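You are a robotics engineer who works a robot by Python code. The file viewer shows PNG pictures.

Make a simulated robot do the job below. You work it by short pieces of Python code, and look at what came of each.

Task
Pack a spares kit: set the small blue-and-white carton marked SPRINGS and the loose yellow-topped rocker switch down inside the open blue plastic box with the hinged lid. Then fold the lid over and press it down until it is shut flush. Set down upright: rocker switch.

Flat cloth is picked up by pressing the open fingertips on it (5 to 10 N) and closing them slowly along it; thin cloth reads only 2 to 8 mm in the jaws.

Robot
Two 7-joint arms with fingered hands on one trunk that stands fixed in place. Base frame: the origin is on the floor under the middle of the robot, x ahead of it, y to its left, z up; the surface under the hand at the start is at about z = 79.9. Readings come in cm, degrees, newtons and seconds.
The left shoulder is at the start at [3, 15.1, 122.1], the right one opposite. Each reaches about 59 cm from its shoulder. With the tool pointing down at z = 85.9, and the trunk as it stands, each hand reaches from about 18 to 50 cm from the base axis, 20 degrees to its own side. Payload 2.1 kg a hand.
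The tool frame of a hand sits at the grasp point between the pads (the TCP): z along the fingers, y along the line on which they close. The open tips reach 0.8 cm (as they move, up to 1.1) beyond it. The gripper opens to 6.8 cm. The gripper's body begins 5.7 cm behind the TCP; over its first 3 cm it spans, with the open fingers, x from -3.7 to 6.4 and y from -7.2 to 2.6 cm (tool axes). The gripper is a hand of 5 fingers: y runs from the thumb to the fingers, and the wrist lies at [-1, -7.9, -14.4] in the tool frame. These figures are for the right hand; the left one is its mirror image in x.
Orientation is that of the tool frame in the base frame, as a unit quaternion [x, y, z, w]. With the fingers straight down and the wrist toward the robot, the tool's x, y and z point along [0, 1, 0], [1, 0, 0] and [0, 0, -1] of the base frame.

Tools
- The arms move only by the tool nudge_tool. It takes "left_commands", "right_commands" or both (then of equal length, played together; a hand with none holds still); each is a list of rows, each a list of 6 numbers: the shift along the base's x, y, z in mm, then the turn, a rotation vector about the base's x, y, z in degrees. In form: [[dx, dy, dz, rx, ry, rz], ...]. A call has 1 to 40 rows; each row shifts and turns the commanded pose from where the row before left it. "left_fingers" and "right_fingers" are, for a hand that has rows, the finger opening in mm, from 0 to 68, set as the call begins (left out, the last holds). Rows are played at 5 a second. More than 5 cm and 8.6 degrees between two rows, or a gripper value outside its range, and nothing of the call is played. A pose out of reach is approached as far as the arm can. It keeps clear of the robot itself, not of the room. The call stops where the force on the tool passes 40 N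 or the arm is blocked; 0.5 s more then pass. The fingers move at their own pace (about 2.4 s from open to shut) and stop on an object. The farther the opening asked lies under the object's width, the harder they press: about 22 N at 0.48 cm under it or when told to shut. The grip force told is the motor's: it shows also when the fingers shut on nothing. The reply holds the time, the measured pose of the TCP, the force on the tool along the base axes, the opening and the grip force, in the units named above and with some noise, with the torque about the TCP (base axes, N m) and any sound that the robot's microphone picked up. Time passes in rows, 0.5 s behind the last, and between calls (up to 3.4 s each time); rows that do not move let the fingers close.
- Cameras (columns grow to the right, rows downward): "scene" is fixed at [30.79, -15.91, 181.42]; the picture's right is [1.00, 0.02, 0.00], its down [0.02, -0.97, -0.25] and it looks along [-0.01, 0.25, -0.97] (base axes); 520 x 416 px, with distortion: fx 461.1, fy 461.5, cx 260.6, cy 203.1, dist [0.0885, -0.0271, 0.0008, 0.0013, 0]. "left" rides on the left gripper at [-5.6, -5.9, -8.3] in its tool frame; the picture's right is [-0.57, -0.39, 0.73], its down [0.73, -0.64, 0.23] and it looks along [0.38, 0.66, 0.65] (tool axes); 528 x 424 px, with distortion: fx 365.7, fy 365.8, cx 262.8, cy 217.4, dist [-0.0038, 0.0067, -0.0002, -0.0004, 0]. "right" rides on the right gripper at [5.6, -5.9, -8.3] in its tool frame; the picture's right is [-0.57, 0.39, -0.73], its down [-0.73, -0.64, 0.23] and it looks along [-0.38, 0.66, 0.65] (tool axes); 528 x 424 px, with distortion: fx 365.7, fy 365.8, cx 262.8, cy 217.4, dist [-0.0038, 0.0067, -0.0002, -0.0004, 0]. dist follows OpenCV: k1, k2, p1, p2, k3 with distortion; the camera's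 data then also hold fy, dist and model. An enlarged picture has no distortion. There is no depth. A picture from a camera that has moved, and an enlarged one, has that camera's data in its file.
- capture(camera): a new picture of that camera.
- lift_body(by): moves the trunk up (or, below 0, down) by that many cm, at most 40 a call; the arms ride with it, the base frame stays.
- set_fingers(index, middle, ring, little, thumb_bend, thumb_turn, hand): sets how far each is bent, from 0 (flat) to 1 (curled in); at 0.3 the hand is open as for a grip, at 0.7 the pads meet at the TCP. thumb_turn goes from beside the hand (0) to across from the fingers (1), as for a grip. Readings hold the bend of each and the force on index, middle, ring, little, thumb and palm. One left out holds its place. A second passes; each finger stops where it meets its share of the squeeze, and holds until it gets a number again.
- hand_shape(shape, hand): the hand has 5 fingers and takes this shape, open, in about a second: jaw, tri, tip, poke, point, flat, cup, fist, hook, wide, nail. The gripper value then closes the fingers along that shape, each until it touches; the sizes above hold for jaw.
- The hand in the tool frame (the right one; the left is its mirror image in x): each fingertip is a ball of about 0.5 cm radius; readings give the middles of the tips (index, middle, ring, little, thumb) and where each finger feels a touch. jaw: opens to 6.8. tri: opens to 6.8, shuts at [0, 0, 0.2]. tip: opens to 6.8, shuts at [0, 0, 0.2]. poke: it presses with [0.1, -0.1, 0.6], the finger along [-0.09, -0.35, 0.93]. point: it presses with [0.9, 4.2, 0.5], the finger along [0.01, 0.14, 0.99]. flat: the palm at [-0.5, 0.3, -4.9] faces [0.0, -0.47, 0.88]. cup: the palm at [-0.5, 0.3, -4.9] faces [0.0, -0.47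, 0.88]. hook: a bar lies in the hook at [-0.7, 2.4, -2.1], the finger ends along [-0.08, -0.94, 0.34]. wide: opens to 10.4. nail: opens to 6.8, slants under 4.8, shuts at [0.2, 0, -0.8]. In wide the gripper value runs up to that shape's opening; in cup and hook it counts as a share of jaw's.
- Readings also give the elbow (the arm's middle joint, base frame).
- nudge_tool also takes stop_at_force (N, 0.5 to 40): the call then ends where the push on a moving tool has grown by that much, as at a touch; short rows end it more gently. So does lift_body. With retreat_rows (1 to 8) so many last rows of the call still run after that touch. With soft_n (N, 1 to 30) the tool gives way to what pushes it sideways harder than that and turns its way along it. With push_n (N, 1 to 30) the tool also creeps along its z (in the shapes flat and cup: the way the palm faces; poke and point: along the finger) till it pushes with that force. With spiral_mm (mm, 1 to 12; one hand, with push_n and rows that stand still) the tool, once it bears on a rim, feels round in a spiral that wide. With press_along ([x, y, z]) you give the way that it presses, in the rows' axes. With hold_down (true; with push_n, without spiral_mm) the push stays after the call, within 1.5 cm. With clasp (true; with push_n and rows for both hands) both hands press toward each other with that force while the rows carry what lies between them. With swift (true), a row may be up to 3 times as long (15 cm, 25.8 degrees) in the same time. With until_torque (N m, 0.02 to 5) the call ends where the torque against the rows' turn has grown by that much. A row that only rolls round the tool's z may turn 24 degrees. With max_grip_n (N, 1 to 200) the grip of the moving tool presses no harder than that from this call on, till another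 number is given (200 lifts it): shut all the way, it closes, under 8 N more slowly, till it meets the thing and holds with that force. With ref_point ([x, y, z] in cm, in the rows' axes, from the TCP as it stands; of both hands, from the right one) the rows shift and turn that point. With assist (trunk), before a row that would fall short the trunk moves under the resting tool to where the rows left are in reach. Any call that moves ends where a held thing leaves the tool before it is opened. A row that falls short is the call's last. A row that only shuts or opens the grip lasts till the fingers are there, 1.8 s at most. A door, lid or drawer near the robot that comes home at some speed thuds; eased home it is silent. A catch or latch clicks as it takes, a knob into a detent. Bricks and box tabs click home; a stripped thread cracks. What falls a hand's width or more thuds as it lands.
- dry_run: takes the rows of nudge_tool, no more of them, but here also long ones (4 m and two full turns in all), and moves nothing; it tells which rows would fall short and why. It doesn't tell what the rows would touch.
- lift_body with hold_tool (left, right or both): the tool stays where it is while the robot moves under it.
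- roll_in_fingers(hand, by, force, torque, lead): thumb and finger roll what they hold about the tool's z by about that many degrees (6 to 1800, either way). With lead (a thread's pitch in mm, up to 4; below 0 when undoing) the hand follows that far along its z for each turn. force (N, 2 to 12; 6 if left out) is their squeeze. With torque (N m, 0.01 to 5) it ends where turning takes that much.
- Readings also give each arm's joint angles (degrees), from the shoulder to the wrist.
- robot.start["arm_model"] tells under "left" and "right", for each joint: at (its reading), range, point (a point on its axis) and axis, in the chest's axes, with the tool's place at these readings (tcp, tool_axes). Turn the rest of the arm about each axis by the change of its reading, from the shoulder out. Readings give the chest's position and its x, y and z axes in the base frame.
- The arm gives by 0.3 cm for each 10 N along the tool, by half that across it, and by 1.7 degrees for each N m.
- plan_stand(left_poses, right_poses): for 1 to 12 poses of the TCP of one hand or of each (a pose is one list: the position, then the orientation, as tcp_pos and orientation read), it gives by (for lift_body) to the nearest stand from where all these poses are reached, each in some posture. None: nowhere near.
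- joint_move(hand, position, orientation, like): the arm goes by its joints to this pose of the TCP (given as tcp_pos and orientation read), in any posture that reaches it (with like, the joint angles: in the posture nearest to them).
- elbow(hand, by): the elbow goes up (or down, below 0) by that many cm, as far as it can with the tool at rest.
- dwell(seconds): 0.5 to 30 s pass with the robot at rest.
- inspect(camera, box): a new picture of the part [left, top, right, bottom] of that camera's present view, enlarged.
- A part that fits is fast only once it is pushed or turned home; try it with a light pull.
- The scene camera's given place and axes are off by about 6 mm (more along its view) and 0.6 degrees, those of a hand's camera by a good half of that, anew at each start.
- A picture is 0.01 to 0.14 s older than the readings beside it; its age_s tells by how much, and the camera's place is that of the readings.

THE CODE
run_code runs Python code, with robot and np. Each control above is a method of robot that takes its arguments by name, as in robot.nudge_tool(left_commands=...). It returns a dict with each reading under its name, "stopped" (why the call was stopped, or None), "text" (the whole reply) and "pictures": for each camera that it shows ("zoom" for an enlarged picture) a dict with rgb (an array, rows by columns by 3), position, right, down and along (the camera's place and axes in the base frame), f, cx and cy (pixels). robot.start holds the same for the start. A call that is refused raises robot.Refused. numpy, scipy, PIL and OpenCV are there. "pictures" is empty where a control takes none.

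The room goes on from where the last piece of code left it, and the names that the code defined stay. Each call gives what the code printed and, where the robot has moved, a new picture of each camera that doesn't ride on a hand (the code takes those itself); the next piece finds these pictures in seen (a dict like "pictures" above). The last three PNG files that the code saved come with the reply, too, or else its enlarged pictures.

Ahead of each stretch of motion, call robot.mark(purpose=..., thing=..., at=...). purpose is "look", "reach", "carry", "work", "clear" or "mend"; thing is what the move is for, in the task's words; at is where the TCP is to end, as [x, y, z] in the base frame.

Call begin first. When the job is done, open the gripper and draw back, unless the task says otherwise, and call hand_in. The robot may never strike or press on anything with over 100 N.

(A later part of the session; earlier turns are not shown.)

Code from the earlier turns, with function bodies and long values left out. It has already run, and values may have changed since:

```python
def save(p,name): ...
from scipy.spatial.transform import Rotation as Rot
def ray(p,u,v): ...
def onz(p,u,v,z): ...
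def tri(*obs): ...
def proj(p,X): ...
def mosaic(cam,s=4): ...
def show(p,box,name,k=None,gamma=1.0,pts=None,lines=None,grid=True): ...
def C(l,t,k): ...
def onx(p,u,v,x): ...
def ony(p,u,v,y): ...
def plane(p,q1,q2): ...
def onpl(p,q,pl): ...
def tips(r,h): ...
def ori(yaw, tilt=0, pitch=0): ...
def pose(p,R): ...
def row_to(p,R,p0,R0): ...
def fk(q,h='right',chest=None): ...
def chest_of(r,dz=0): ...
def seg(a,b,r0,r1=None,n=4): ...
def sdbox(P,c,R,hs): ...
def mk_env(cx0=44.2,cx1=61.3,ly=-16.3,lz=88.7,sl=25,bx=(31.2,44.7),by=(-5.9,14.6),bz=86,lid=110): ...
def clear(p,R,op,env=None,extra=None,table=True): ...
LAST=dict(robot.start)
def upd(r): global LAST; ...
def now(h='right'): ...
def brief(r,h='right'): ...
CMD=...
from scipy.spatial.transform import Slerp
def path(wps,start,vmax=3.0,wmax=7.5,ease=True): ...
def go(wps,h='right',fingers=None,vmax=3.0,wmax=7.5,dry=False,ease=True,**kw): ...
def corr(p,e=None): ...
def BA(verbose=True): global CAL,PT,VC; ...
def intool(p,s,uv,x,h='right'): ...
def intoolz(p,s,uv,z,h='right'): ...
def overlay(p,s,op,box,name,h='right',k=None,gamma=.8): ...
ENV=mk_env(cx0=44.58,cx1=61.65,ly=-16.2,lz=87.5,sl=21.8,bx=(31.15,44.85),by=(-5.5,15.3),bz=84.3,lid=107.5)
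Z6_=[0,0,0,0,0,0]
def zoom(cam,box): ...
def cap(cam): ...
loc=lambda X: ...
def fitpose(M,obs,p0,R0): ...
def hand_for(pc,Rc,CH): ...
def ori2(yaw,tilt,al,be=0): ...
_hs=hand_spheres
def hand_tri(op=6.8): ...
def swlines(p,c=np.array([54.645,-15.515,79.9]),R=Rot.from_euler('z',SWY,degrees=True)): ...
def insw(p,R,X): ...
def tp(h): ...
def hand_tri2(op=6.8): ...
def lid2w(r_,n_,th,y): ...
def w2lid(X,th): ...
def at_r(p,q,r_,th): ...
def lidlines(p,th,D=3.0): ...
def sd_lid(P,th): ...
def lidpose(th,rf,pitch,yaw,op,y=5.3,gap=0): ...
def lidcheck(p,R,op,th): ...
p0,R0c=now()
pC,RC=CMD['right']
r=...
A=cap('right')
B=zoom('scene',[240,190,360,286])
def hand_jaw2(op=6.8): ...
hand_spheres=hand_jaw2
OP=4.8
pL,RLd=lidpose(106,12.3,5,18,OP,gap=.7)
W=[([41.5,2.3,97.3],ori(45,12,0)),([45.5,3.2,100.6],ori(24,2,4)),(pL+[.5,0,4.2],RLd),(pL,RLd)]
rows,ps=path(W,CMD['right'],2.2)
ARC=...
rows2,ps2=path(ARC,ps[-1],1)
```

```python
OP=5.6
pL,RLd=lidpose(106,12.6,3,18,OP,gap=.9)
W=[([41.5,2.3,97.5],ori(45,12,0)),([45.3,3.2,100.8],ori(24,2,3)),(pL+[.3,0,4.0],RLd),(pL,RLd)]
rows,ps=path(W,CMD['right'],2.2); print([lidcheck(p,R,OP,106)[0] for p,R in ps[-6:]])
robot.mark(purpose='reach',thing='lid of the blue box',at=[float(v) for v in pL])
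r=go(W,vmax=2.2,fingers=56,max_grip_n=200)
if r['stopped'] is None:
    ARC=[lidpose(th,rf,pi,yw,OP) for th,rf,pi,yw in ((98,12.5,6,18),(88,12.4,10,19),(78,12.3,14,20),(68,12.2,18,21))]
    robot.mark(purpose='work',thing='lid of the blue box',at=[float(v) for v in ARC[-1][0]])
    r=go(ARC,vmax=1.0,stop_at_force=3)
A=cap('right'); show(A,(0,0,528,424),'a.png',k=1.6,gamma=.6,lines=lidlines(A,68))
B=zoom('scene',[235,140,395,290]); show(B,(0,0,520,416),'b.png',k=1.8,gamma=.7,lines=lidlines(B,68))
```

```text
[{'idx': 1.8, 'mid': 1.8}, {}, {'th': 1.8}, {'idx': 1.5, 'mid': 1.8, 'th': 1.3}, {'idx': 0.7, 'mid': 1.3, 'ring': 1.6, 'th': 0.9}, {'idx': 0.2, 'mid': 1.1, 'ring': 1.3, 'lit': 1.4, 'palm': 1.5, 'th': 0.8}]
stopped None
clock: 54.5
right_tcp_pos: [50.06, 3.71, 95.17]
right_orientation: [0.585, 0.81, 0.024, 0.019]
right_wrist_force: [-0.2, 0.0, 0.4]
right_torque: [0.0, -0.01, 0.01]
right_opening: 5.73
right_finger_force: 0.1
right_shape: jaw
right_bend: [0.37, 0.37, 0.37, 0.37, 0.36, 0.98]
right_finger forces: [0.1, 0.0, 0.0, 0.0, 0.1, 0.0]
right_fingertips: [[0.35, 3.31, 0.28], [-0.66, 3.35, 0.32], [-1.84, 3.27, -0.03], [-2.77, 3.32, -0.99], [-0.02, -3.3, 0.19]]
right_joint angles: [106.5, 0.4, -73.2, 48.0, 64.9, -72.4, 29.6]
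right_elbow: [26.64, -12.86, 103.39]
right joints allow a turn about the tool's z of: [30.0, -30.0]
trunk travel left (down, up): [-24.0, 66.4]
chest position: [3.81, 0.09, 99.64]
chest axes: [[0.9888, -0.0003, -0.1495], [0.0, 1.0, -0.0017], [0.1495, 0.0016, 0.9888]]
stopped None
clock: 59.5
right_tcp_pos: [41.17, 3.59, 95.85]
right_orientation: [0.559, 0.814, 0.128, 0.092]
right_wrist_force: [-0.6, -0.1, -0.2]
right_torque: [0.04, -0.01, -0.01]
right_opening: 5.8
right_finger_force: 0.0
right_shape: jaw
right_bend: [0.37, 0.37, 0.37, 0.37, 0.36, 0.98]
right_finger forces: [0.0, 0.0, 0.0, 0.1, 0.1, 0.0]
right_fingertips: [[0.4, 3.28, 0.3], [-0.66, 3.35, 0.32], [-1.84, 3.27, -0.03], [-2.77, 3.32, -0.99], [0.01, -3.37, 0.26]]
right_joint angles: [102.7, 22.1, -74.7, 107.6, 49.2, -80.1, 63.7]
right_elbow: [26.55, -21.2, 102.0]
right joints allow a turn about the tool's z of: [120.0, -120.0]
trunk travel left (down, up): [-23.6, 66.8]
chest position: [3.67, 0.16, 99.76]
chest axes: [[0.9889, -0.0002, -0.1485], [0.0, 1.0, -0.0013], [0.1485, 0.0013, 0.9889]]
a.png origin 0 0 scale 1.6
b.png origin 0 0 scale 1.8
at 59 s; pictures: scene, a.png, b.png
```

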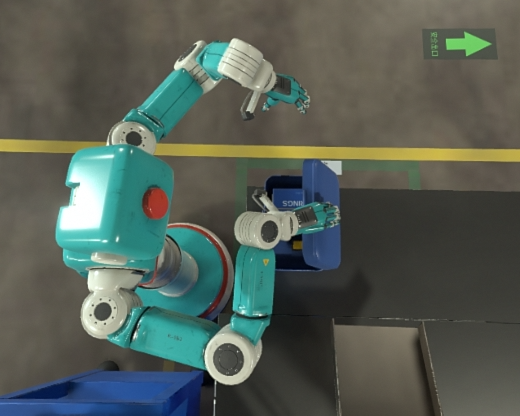

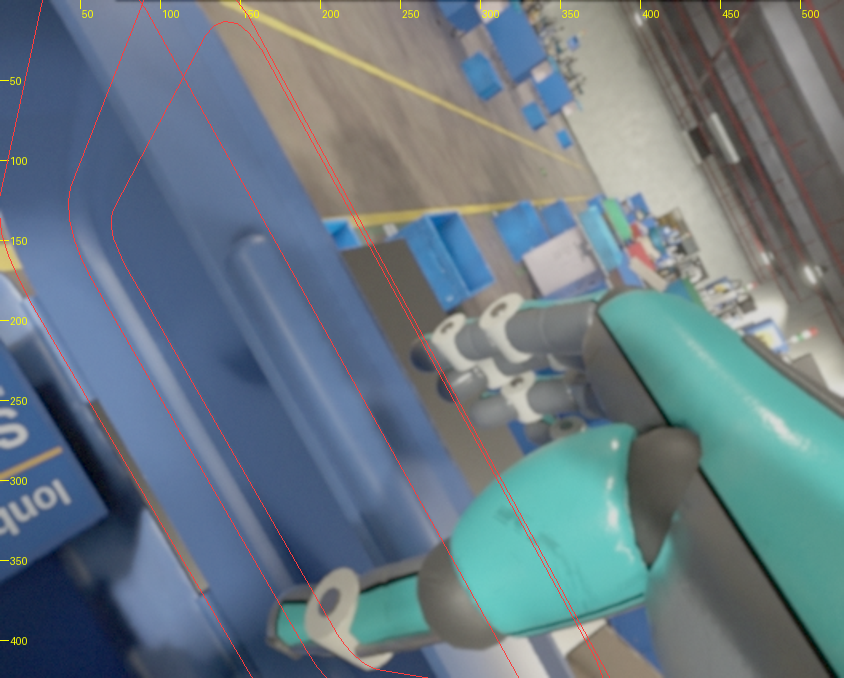

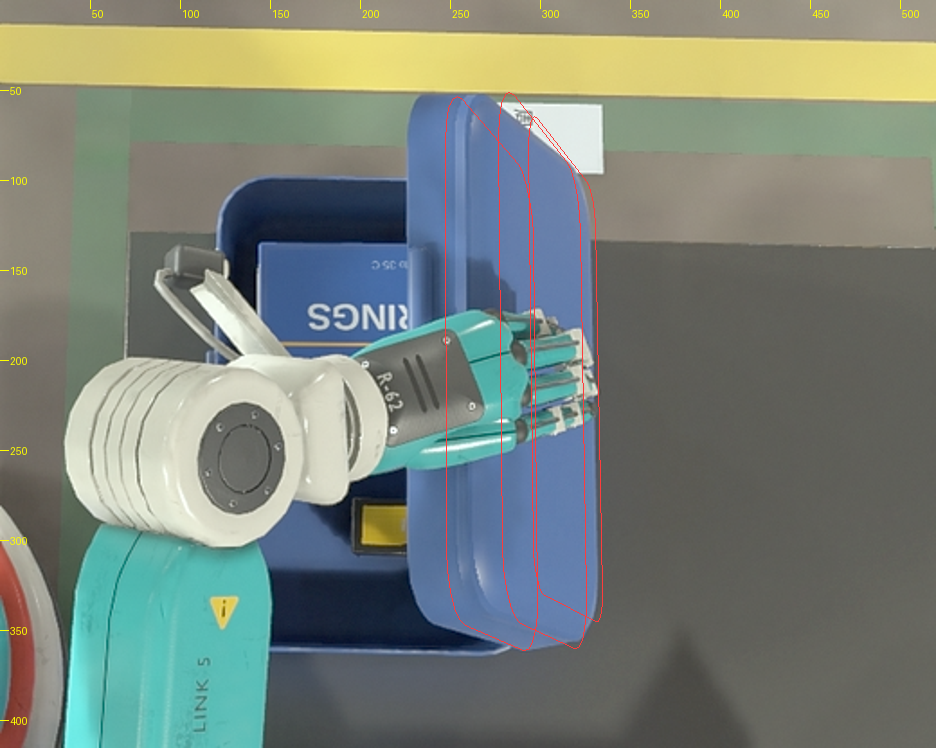

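```python
p,R=now(); print(lidcheck(p,R,5.7,68), w2lid(tips(LAST,'right'),62))
TT=np.array([0,-3.35,.22])
def thumbpose(th,rt,pitch,yaw,y):
    R=ori(yaw,0,pitch); S_,N=hand_spheres(5.7); m=np.array([n.startswith('th') for n in N])
    for n_ in np.arange(-2.5,0,.03):
        p=lid2w(rt,n_,th,y)-R.apply(TT)
        if (sd_lid(p+R.apply(S_[m,:3]),th)-S_[m,3]).min()<0: break
    return p,R
spec=((52,12.9,25,23,2.6),(40,13.3,31,26,2.8),(28,13.7,36,29,3.0),(17,14.0,39,31,3.1),(9,14.25,40,32,3.1))
ARC=[thumbpose(*s) for s in spec]
E2={k:v for k,v in ENV.items() if k!='lid'}
for s,(p,R) in zip(spec,ARC): print(s[0],p,'thumb',p+R.apply(TT),'wrist',p+R.apply([-1,-7.9,-14.4]),lidcheck(p,R,5.7,s[0])[0],clear(p,R,5.7,env=E2)[0])
OUT=[(ARC[-1][0]+[-.9,0,-.35],ARC[-1][1]),(ARC[-1][0]+[-1.7,0,-.6],ARC[-1][1])]
for p,R in OUT: print(p+R.apply(TT),p+R.apply([.4,3.3,.3]),lidcheck(p,R,5.7,9)[1],lidcheck(p,R,5.7,2)[0],clear(p,R,5.7,env=E2)[0])
ps=go(ARC+OUT,vmax=1.0,dry=True)
print([lidcheck(p,R,5.7,70)[1] for p,R in ps])
```

```text
({'idx': -0.1, 'mid': 0.6, 'ring': 1.0, 'lit': 1.1, 'th': 1.1}, 63) [[11.41  4.92  5.12]
 [11.21  5.32  4.15]
 [11.37  5.69  2.99]
 [12.15  6.22  2.04]
 [12.32 -1.12  2.47]]
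52 [38.8   3.75 95.2 ] thumb [36.09  2.6  93.58] wrist [ 26.99  -2.35 104.91] {'idx': 1.1, 'mid': 1.5, 'th': -0.0} ('bnear', (9.9, 'th0'))
40 [36.5   4.01 93.69] thumb [34.03  2.8  91.78] wrist [ 24.19  -3.11 101.96] {'idx': 1.0, 'mid': 1.3, 'ring': 1.8, 'th': -0.0} ('bnear', (7.4, 'th0'))
28 [34.61  4.25 91.68] thumb [32.35  3.   89.54] wrist [22.1  -3.83 98.69] {'idx': 0.8, 'mid': 1.0, 'ring': 1.5, 'th': -0.0} ('bnear', (4.8, 'th0'))
17 [33.37  4.37 89.33] thumb [31.26  3.1  87.05] wrist [20.86 -4.32 95.55] {'idx': 0.4, 'mid': 0.5, 'ring': 0.9, 'lit': 1.7, 'th': -0.0} ('bnear', (2.2, 'th0'))
9 [32.8   4.38 87.44] thumb [30.75  3.1  85.12] wrist [20.35 -4.58 93.39] {'idx': -0.0, 'mid': 0.1, 'ring': 0.4, 'lit': 1.1, 'th': -0.0} ('bnear', (0.4, 'th0'))
[29.85  3.1  84.77] [34.    6.17 88.98] 2 {'idx': 0.9, 'mid': 0.9, 'ring': 1.2, 'lit': 1.9, 'th': -0.0} ('bnear', (0.9, 'th0'))
[29.05  3.1  84.52] [33.2   6.17 88.73] None {'idx': 0.6, 'mid': 0.6, 'ring': 0.9, 'lit': 1.7, 'th': 0.8} ('bnear', (1.6, 'th0'))
17 every row is in reach
right fingertips at the last pose, as now bent (base frame): [[33.3, 6.0, 88.6], [34.0, 5.1, 88.6], [34.4, 4.0, 88.9], [34.5, 2.9, 89.7], [29.2, 2.9, 84.4]]
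[60, 57, 53, 49, 45, 41, 37, 32, 28, 25, 21, 17, 13, 9, 3, None, None]
at 59 s; pictures: scene
```

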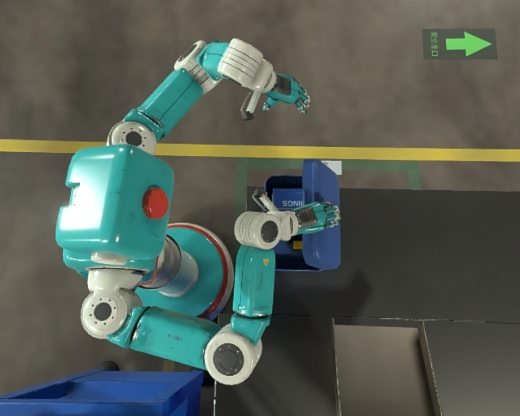

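```python
spec=((52,12.9,25,23,2.6),(40,13.3,32,26,2.8),(28,13.7,38,29,3.0),(17,14.0,42,32,3.1),(9,14.3,44,33,3.1))
ARC=[thumbpose(*s) for s in spec]
OUT=[(ARC[-1][0]+[-.9,0,-.35],ARC[-1][1]),(ARC[-1][0]+[-1.6,0,-.6],ARC[-1][1])]
rows,ps=path(ARC+OUT,CMD['right'],.9); t=robot.dry_run(right_commands=rows)['text']; print(t,lidcheck(*ARC[-1],5.7,9))
if t.startswith('every row'):
    robot.mark(purpose='work',thing='lid of the blue box',at=[float(v) for v in OUT[-1][0]])
    r=go(ARC+OUT,vmax=.9,stop_at_force=4)
A=cap('right'); show(A,(0,0,528,424),'a.png',k=1.8,gamma=.6)
B=zoom('scene',[235,140,395,290]); show(B,(0,0,520,416),'b.png',k=1.8,gamma=.7,lines=lidlines(B,0))
```

```text
every row is in reach
right fingertips at the last pose, as now bent (base frame): [[33.1, 5.9, 89.2], [33.8, 5.0, 89.3], [34.2, 3.9, 89.5], [34.2, 2.8, 90.3], [29.3, 2.9, 84.7]] ({'idx': 0.6, 'mid': 0.6, 'ring': 0.9, 'lit': 1.6, 'th': -0.0}, 9)
stopped None
clock: 65.6
right_tcp_pos: [31.23, 4.25, 87.22]
right_orientation: [0.445, 0.812, 0.33, 0.18]
right_wrist_force: [0.2, -0.4, -0.2]
right_torque: [0.01, 0.02, 0.01]
right_opening: 5.77
right_finger_force: 0.0
right_shape: jaw
right_bend: [0.37, 0.37, 0.37, 0.37, 0.36, 0.99]
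right_finger forces: [0.1, 0.1, 0.1, 0.1, 0.1, 0.0]
right_fingertips: [[0.4, 3.28, 0.3], [-0.66, 3.35, 0.32], [-1.84, 3.27, -0.03], [-2.77, 3.32, -0.99], [-0.03, -3.34, 0.18]]
right_joint angles: [75.6, 33.0, -96.1, 144.3, -16.5, -79.5, 83.4]
right_elbow: [23.28, -25.2, 91.75]
right joints allow a turn about the tool's z of: [80.0, -180.0]
trunk travel left (down, up): [-23.6, 66.8]
chest position: [3.73, 0.05, 99.64]
chest axes: [[0.9888, -0.0002, -0.1489], [0.0, 1.0, -0.001], [0.1489, 0.001, 0.9888]]
heard: click
a.png origin 0 0 scale 1.8
b.png origin 0 0 scale 1.8
at 66 s; pictures: scene, a.png, b.png
```

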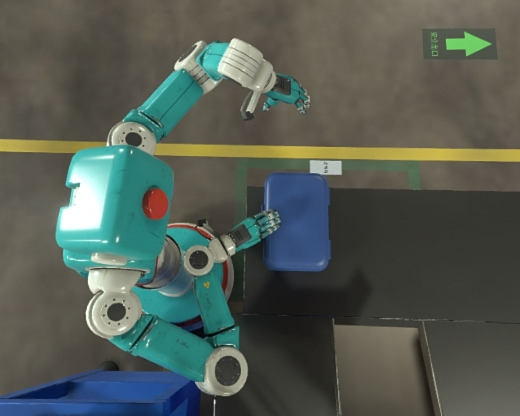

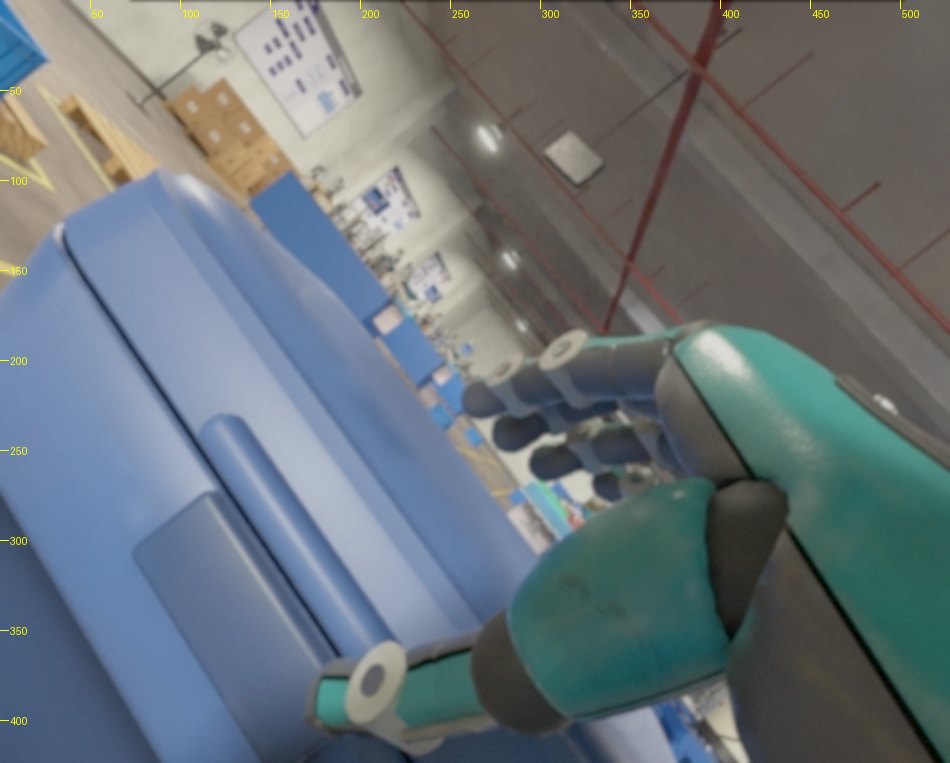

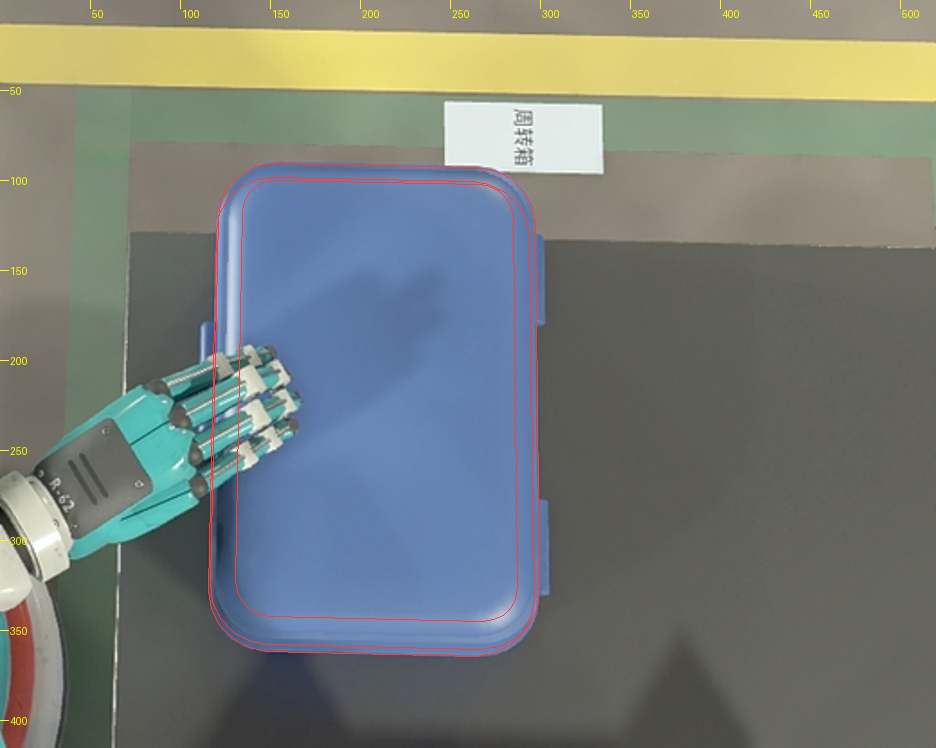

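```python
def seamzoom(name):
    A=cap('right'); c_=proj(A,[31.15,9.0,84.25]); Z=zoom('right',[max(0,c_[0]-50),max(0,c_[1]-40),max(0,c_[0]-50)+100,max(0,c_[1]-40)+80]); show(Z,(0,0,528,422),name,k=1.6,gamma=.7); return Z
ZA=seamzoom('a.png')
Rp=ori(30,0,26); IT=np.array([.4,3.28,.3])
p1=np.array([33.4,5.7,88.3])-Rp.apply(IT); p2=p1+[0,0,-1.6]
print(p2+Rp.apply(TT),lidcheck(p1+[0,0,-.6],Rp,5.7,0))
rows,ps=path([(p1,Rp)],CMD['right'],1,5); rows+=[[0,0,-1.6,0,0,0]]*10
t=robot.dry_run(right_commands=rows)['text']; print(t)
if t.startswith('every row'):
    robot.mark(purpose='work',thing='lid of the blue box',at=[float(v) for v in p1+[0,0,-.8]])
    r=upd(robot.nudge_tool(right_commands=rows,stop_at_force=12)); brief(r); CMD['right']=now(); print(tips(LAST,'right'))
    ZB=seamzoom('b.png'); A=cap('right'); show(A,(0,0,528,424),'c.png',k=1.6,gamma=.6)
```

```text
a.png origin 0 0 scale 1.6
[28.41  2.36 83.87] ({'idx': 0.0, 'mid': -0.0, 'ring': 0.3, 'lit': 1.2, 'th': 1.4}, None)
every row is in reach
right fingertips at the last pose, as now bent (base frame): [[33.5, 5.5, 86.6], [34.2, 4.6, 86.6], [34.6, 3.6, 86.9], [34.8, 2.5, 87.9], [28.6, 2.2, 83.8]]
stopped stopped in row 16 (right hand): the force on the tool changed by as much as was asked; the commanded pose now lies on the row's line, as far along as the tool got
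clock: 69.3
right_tcp_pos: [31.14, 3.66, 86.44]
right_orientation: [0.488, 0.84, 0.203, 0.12]
right_wrist_force: [0.3, -0.5, 6.4]
right_torque: [0.1, -0.19, 0.02]
right_opening: 5.82
right_finger_force: 0.0
right_shape: jaw
right_bend: [0.37, 0.36, 0.37, 0.37, 0.37, 0.99]
right_finger forces: [1.9, 5.0, 0.0, 0.0, 0.0, 0.0]
right_fingertips: [[0.36, 3.28, 0.31], [-0.74, 3.39, 0.31], [-1.84, 3.27, -0.03], [-2.77, 3.32, -0.99], [-0.03, -3.34, 0.18]]
right_touch: [[0.4, 3.06, 0.61], [-0.67, 3.54, 0.75], -, -, -]
right_joint angles: [81.2, 29.4, -87.9, 142.6, 12.3, -86.5, 79.3]
right_elbow: [24.57, -23.28, 93.31]
right joints allow a turn about the tool's z of: [30.0, -70.0]
trunk travel left (down, up): [-23.6, 66.8]
chest position: [3.64, 0.11, 99.63]
chest axes: [[0.9889, -0.0001, -0.1483], [0.0, 1.0, -0.001], [0.1483, 0.001, 0.9889]]
stopped in row 16 (right hand): the force on the tool changed by as much as was asked; the commanded pose now lies on the row's line, as far along as the tool got
[[33.62  5.49 87.67]
 [34.25  4.58 87.72]
 [34.56  3.5  87.97]
 [34.68  2.49 88.85]
 [28.65  2.2  84.75]]
b.png origin 0 0 scale 1.6
c.png origin 0 0 scale 1.6
at 69 s; pictures: scene, a.png, b.png, c.png
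```

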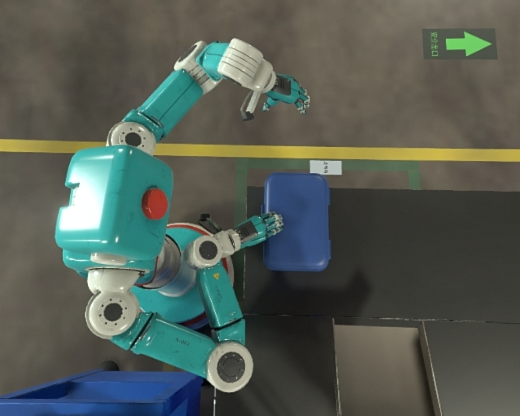

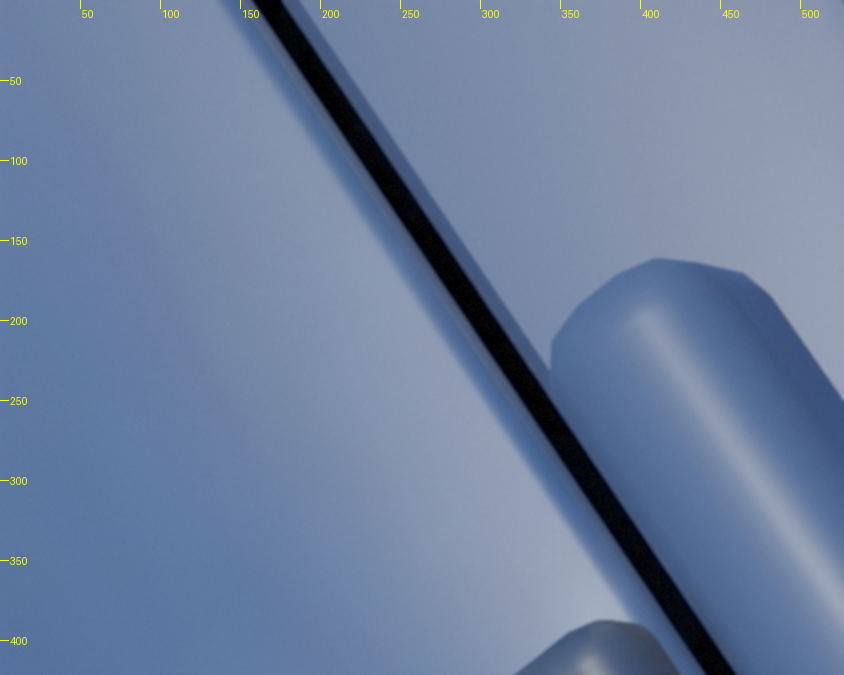

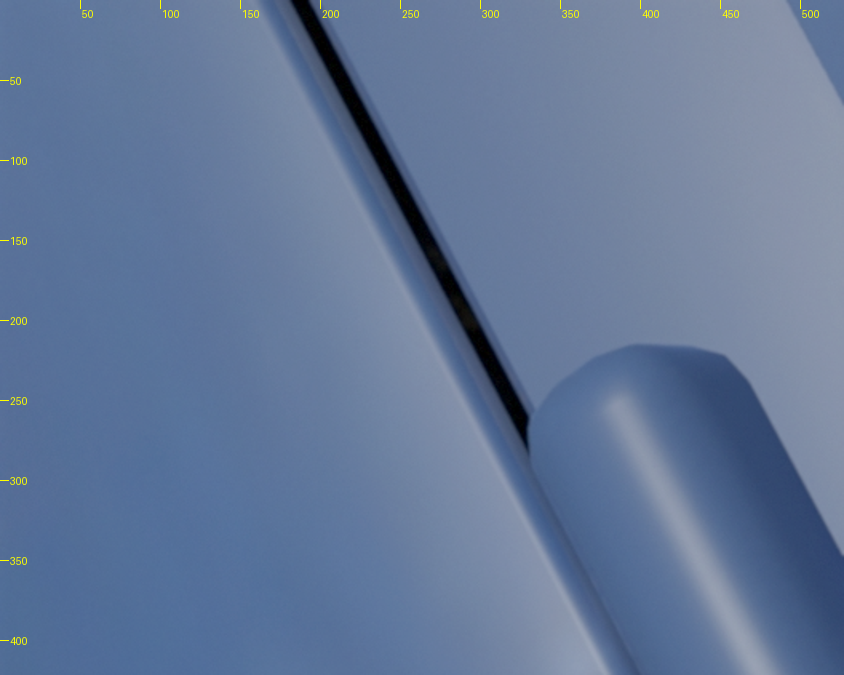

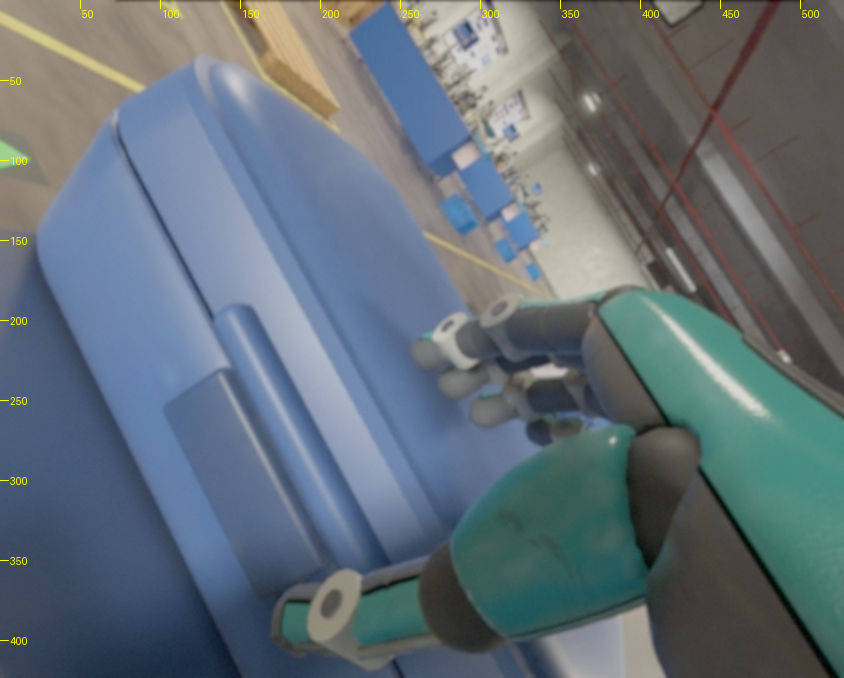

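```python
u=C(0,0,1.6)
for nm,Z,q in (('before',ZA,[(352,200),(386,200),(414,200),(432,200)]),('after',ZB,[(366,200),(397,200),(417,200),(426,200)])):
    zs=[onx(Z,*u(*k),31.15)[2] for k in q]; print(nm,np.round(zs,3),np.round(np.diff(zs),3),round(zs[-1]-zs[0],3),ray(Z,*u(*q[1]))[1])
L=cap('left'); print(proj(L,[38,15.3,84.2]))
B=zoom('scene',[258,245,338,285]); show(B,(0,0,B['rgb'].shape[1],B['rgb'].shape[0]),'a.png',k=1.9,gamma=.6)
```

```text
before [84.34 84.46 84.56 84.62] [0.12 0.1  0.06] 0.281 [ 0.84  0.41 -0.34]
after [84.31 84.45 84.53 84.57] [0.14 0.09 0.04] 0.262 [ 0.78  0.38 -0.5 ]
[527.59 154.43]
a.png origin 0 0 scale 1.9
at 69 s; pictures: a.png
```

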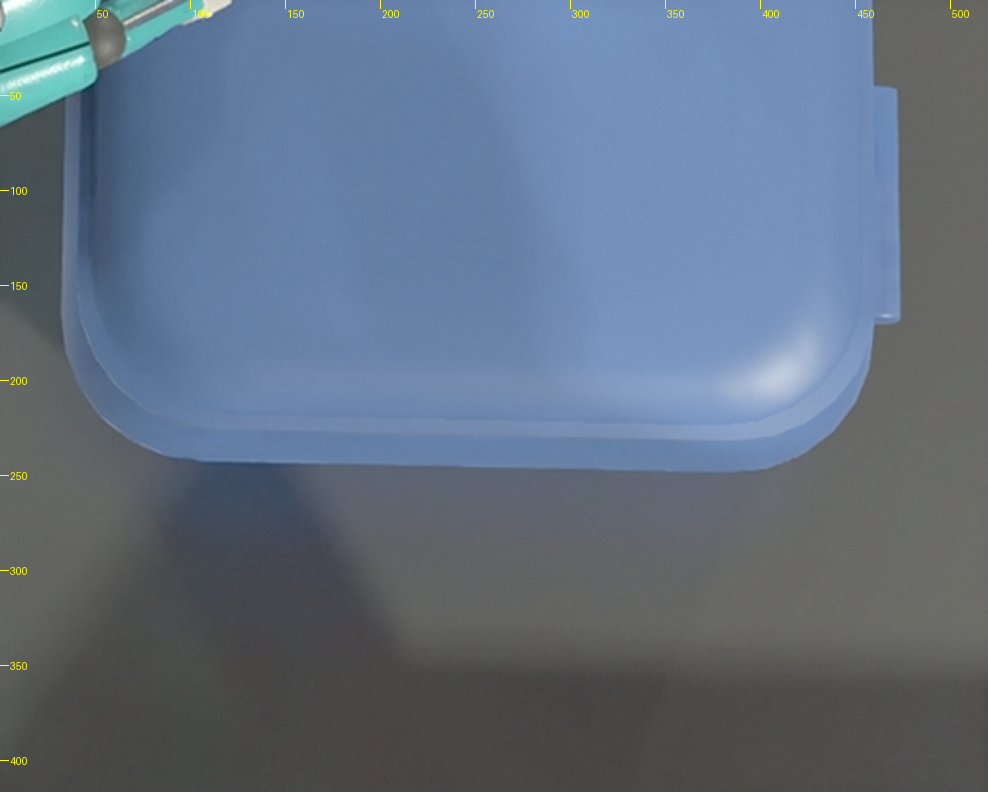

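```python
pC,RC=CMD['right']
W=[(pC+[.4,-.8,4],ori(33,0,22)),([34,-14,95],ori(62,0,5))]
rows,ps=path(W,CMD['right'],2.6); t=robot.dry_run(right_commands=rows)['text']; print(t)
print([lidcheck(p,R,6.8,0)[0] for p,R in ps[:6]],clear(*ps[-1],6.8,env=E2)[0])
if t.startswith('every row'):
    robot.mark(purpose='clear',thing='lid of the blue box',at=[34,-14,95])
    r=go(W,vmax=2.6,fingers=68)
    A=cap('right'); show(A,(0,0,528,424),'a.png',k=1.6,gamma=.6)
    q=np.array([proj(A,[x,-5.5,84.3]) for x in (31,45.5)]); print(q)
    c_=q.mean(0); hw=min(260,max(abs(q[0,0]-q[1,0])/2,abs(q[0,1]-q[1,1])/1.6)+25); l=int(np.clip(c_[0]-hw,0,528-2*hw)); t_=int(np.clip(c_[1]-.8*hw,0,424-1.6*hw))
    Z=zoom('right',[l,t_,l+2*hw,t_+1.6*hw]); show(Z,(0,0,528,422),'b.png',k=1.9,gamma=.55)
```

```text
every row is in reach
right fingertips at the last pose, as now bent (base frame): [[35.2, -10.9, 94.7], [36.2, -11.3, 94.7], [37.1, -11.9, 95.0], [38.0, -12.4, 96.0], [32.5, -16.9, 94.3]]
[{'idx': 1.1, 'mid': 1.1, 'ring': 1.4, 'th': 1.6}, {}, {}, {}, {}, {}] ('cw0', (8.6, 'lit'))
stopped None
clock: 72.1
right_tcp_pos: [34.05, -14.04, 94.74]
right_orientation: [0.239, 0.97, 0.034, 0.009]
right_wrist_force: [0.0, 1.4, -0.7]
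right_torque: [-0.01, 0.01, 0.0]
right_opening: 6.53
right_finger_force: 0.1
right_shape: jaw
right_bend: [0.31, 0.3, 0.3, 0.3, 0.33, 0.98]
right_finger forces: [0.0, 0.0, 0.0, 0.1, 0.0, 0.0]
right_fingertips: [[0.38, 3.73, 0.23], [-0.71, 3.85, 0.32], [-1.84, 3.92, -0.01], [-2.86, 3.82, -1.27], [0.07, -3.96, 0.08]]
right_joint angles: [96.4, 66.6, -63.1, 112.2, 109.4, -73.8, -14.4]
right_elbow: [15.87, -34.44, 100.07]
right joints allow a turn about the tool's z of: [200.0, -150.0]
trunk travel left (down, up): [-23.6, 66.8]
chest position: [3.75, 0.06, 99.63]
chest axes: [[0.9889, 0.0, -0.1485], [0.0, 1.0, -0.0001], [0.1485, 0.0001, 0.9889]]
a.png origin 0 0 scale 1.6
[[ 82.32 161.01]
 [257.17 242.16]]
b.png origin 0 0 scale 1.9
at 72 s; pictures: scene, a.png, b.png
```

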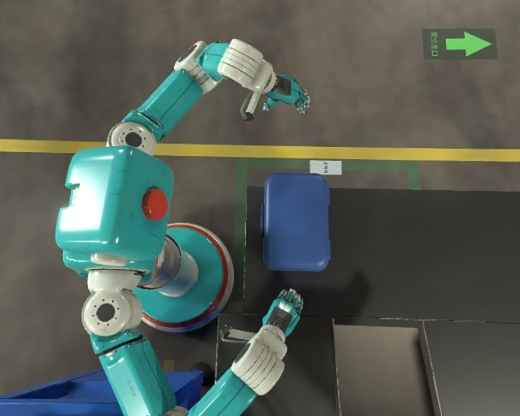

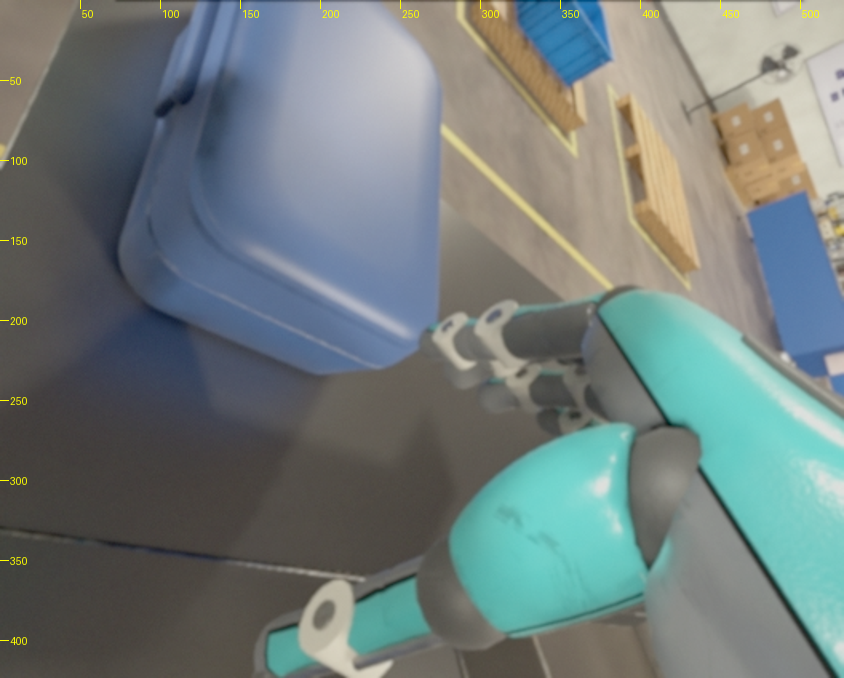

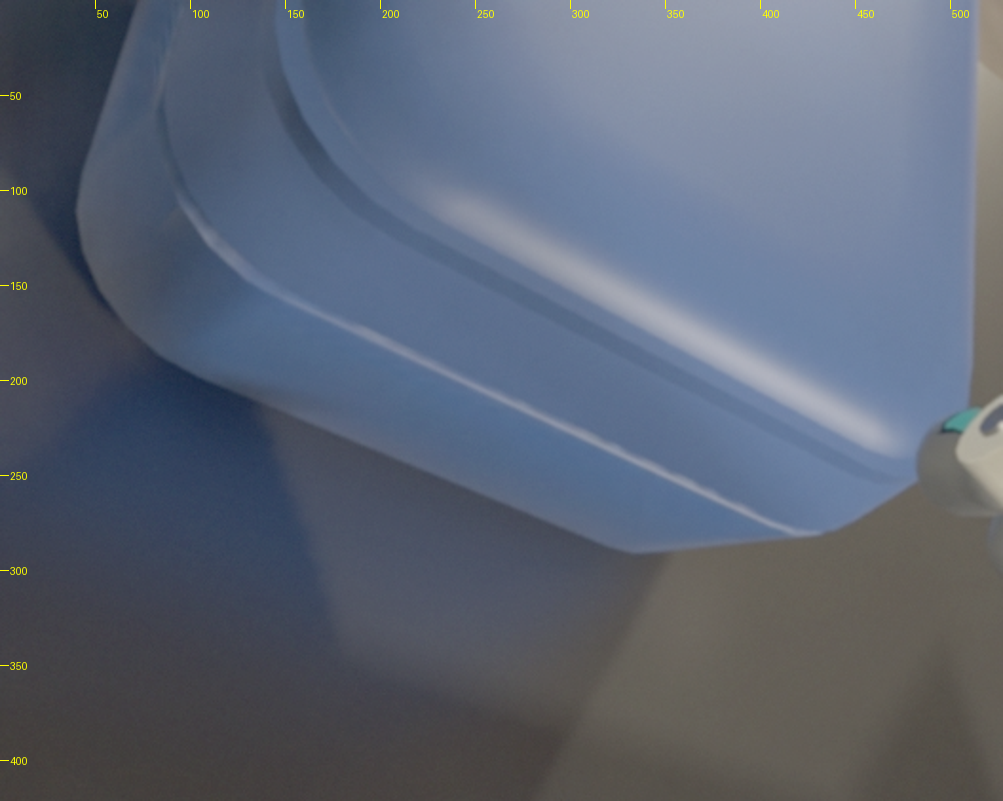

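Request:
hand_in()

```text
Handed in.
```

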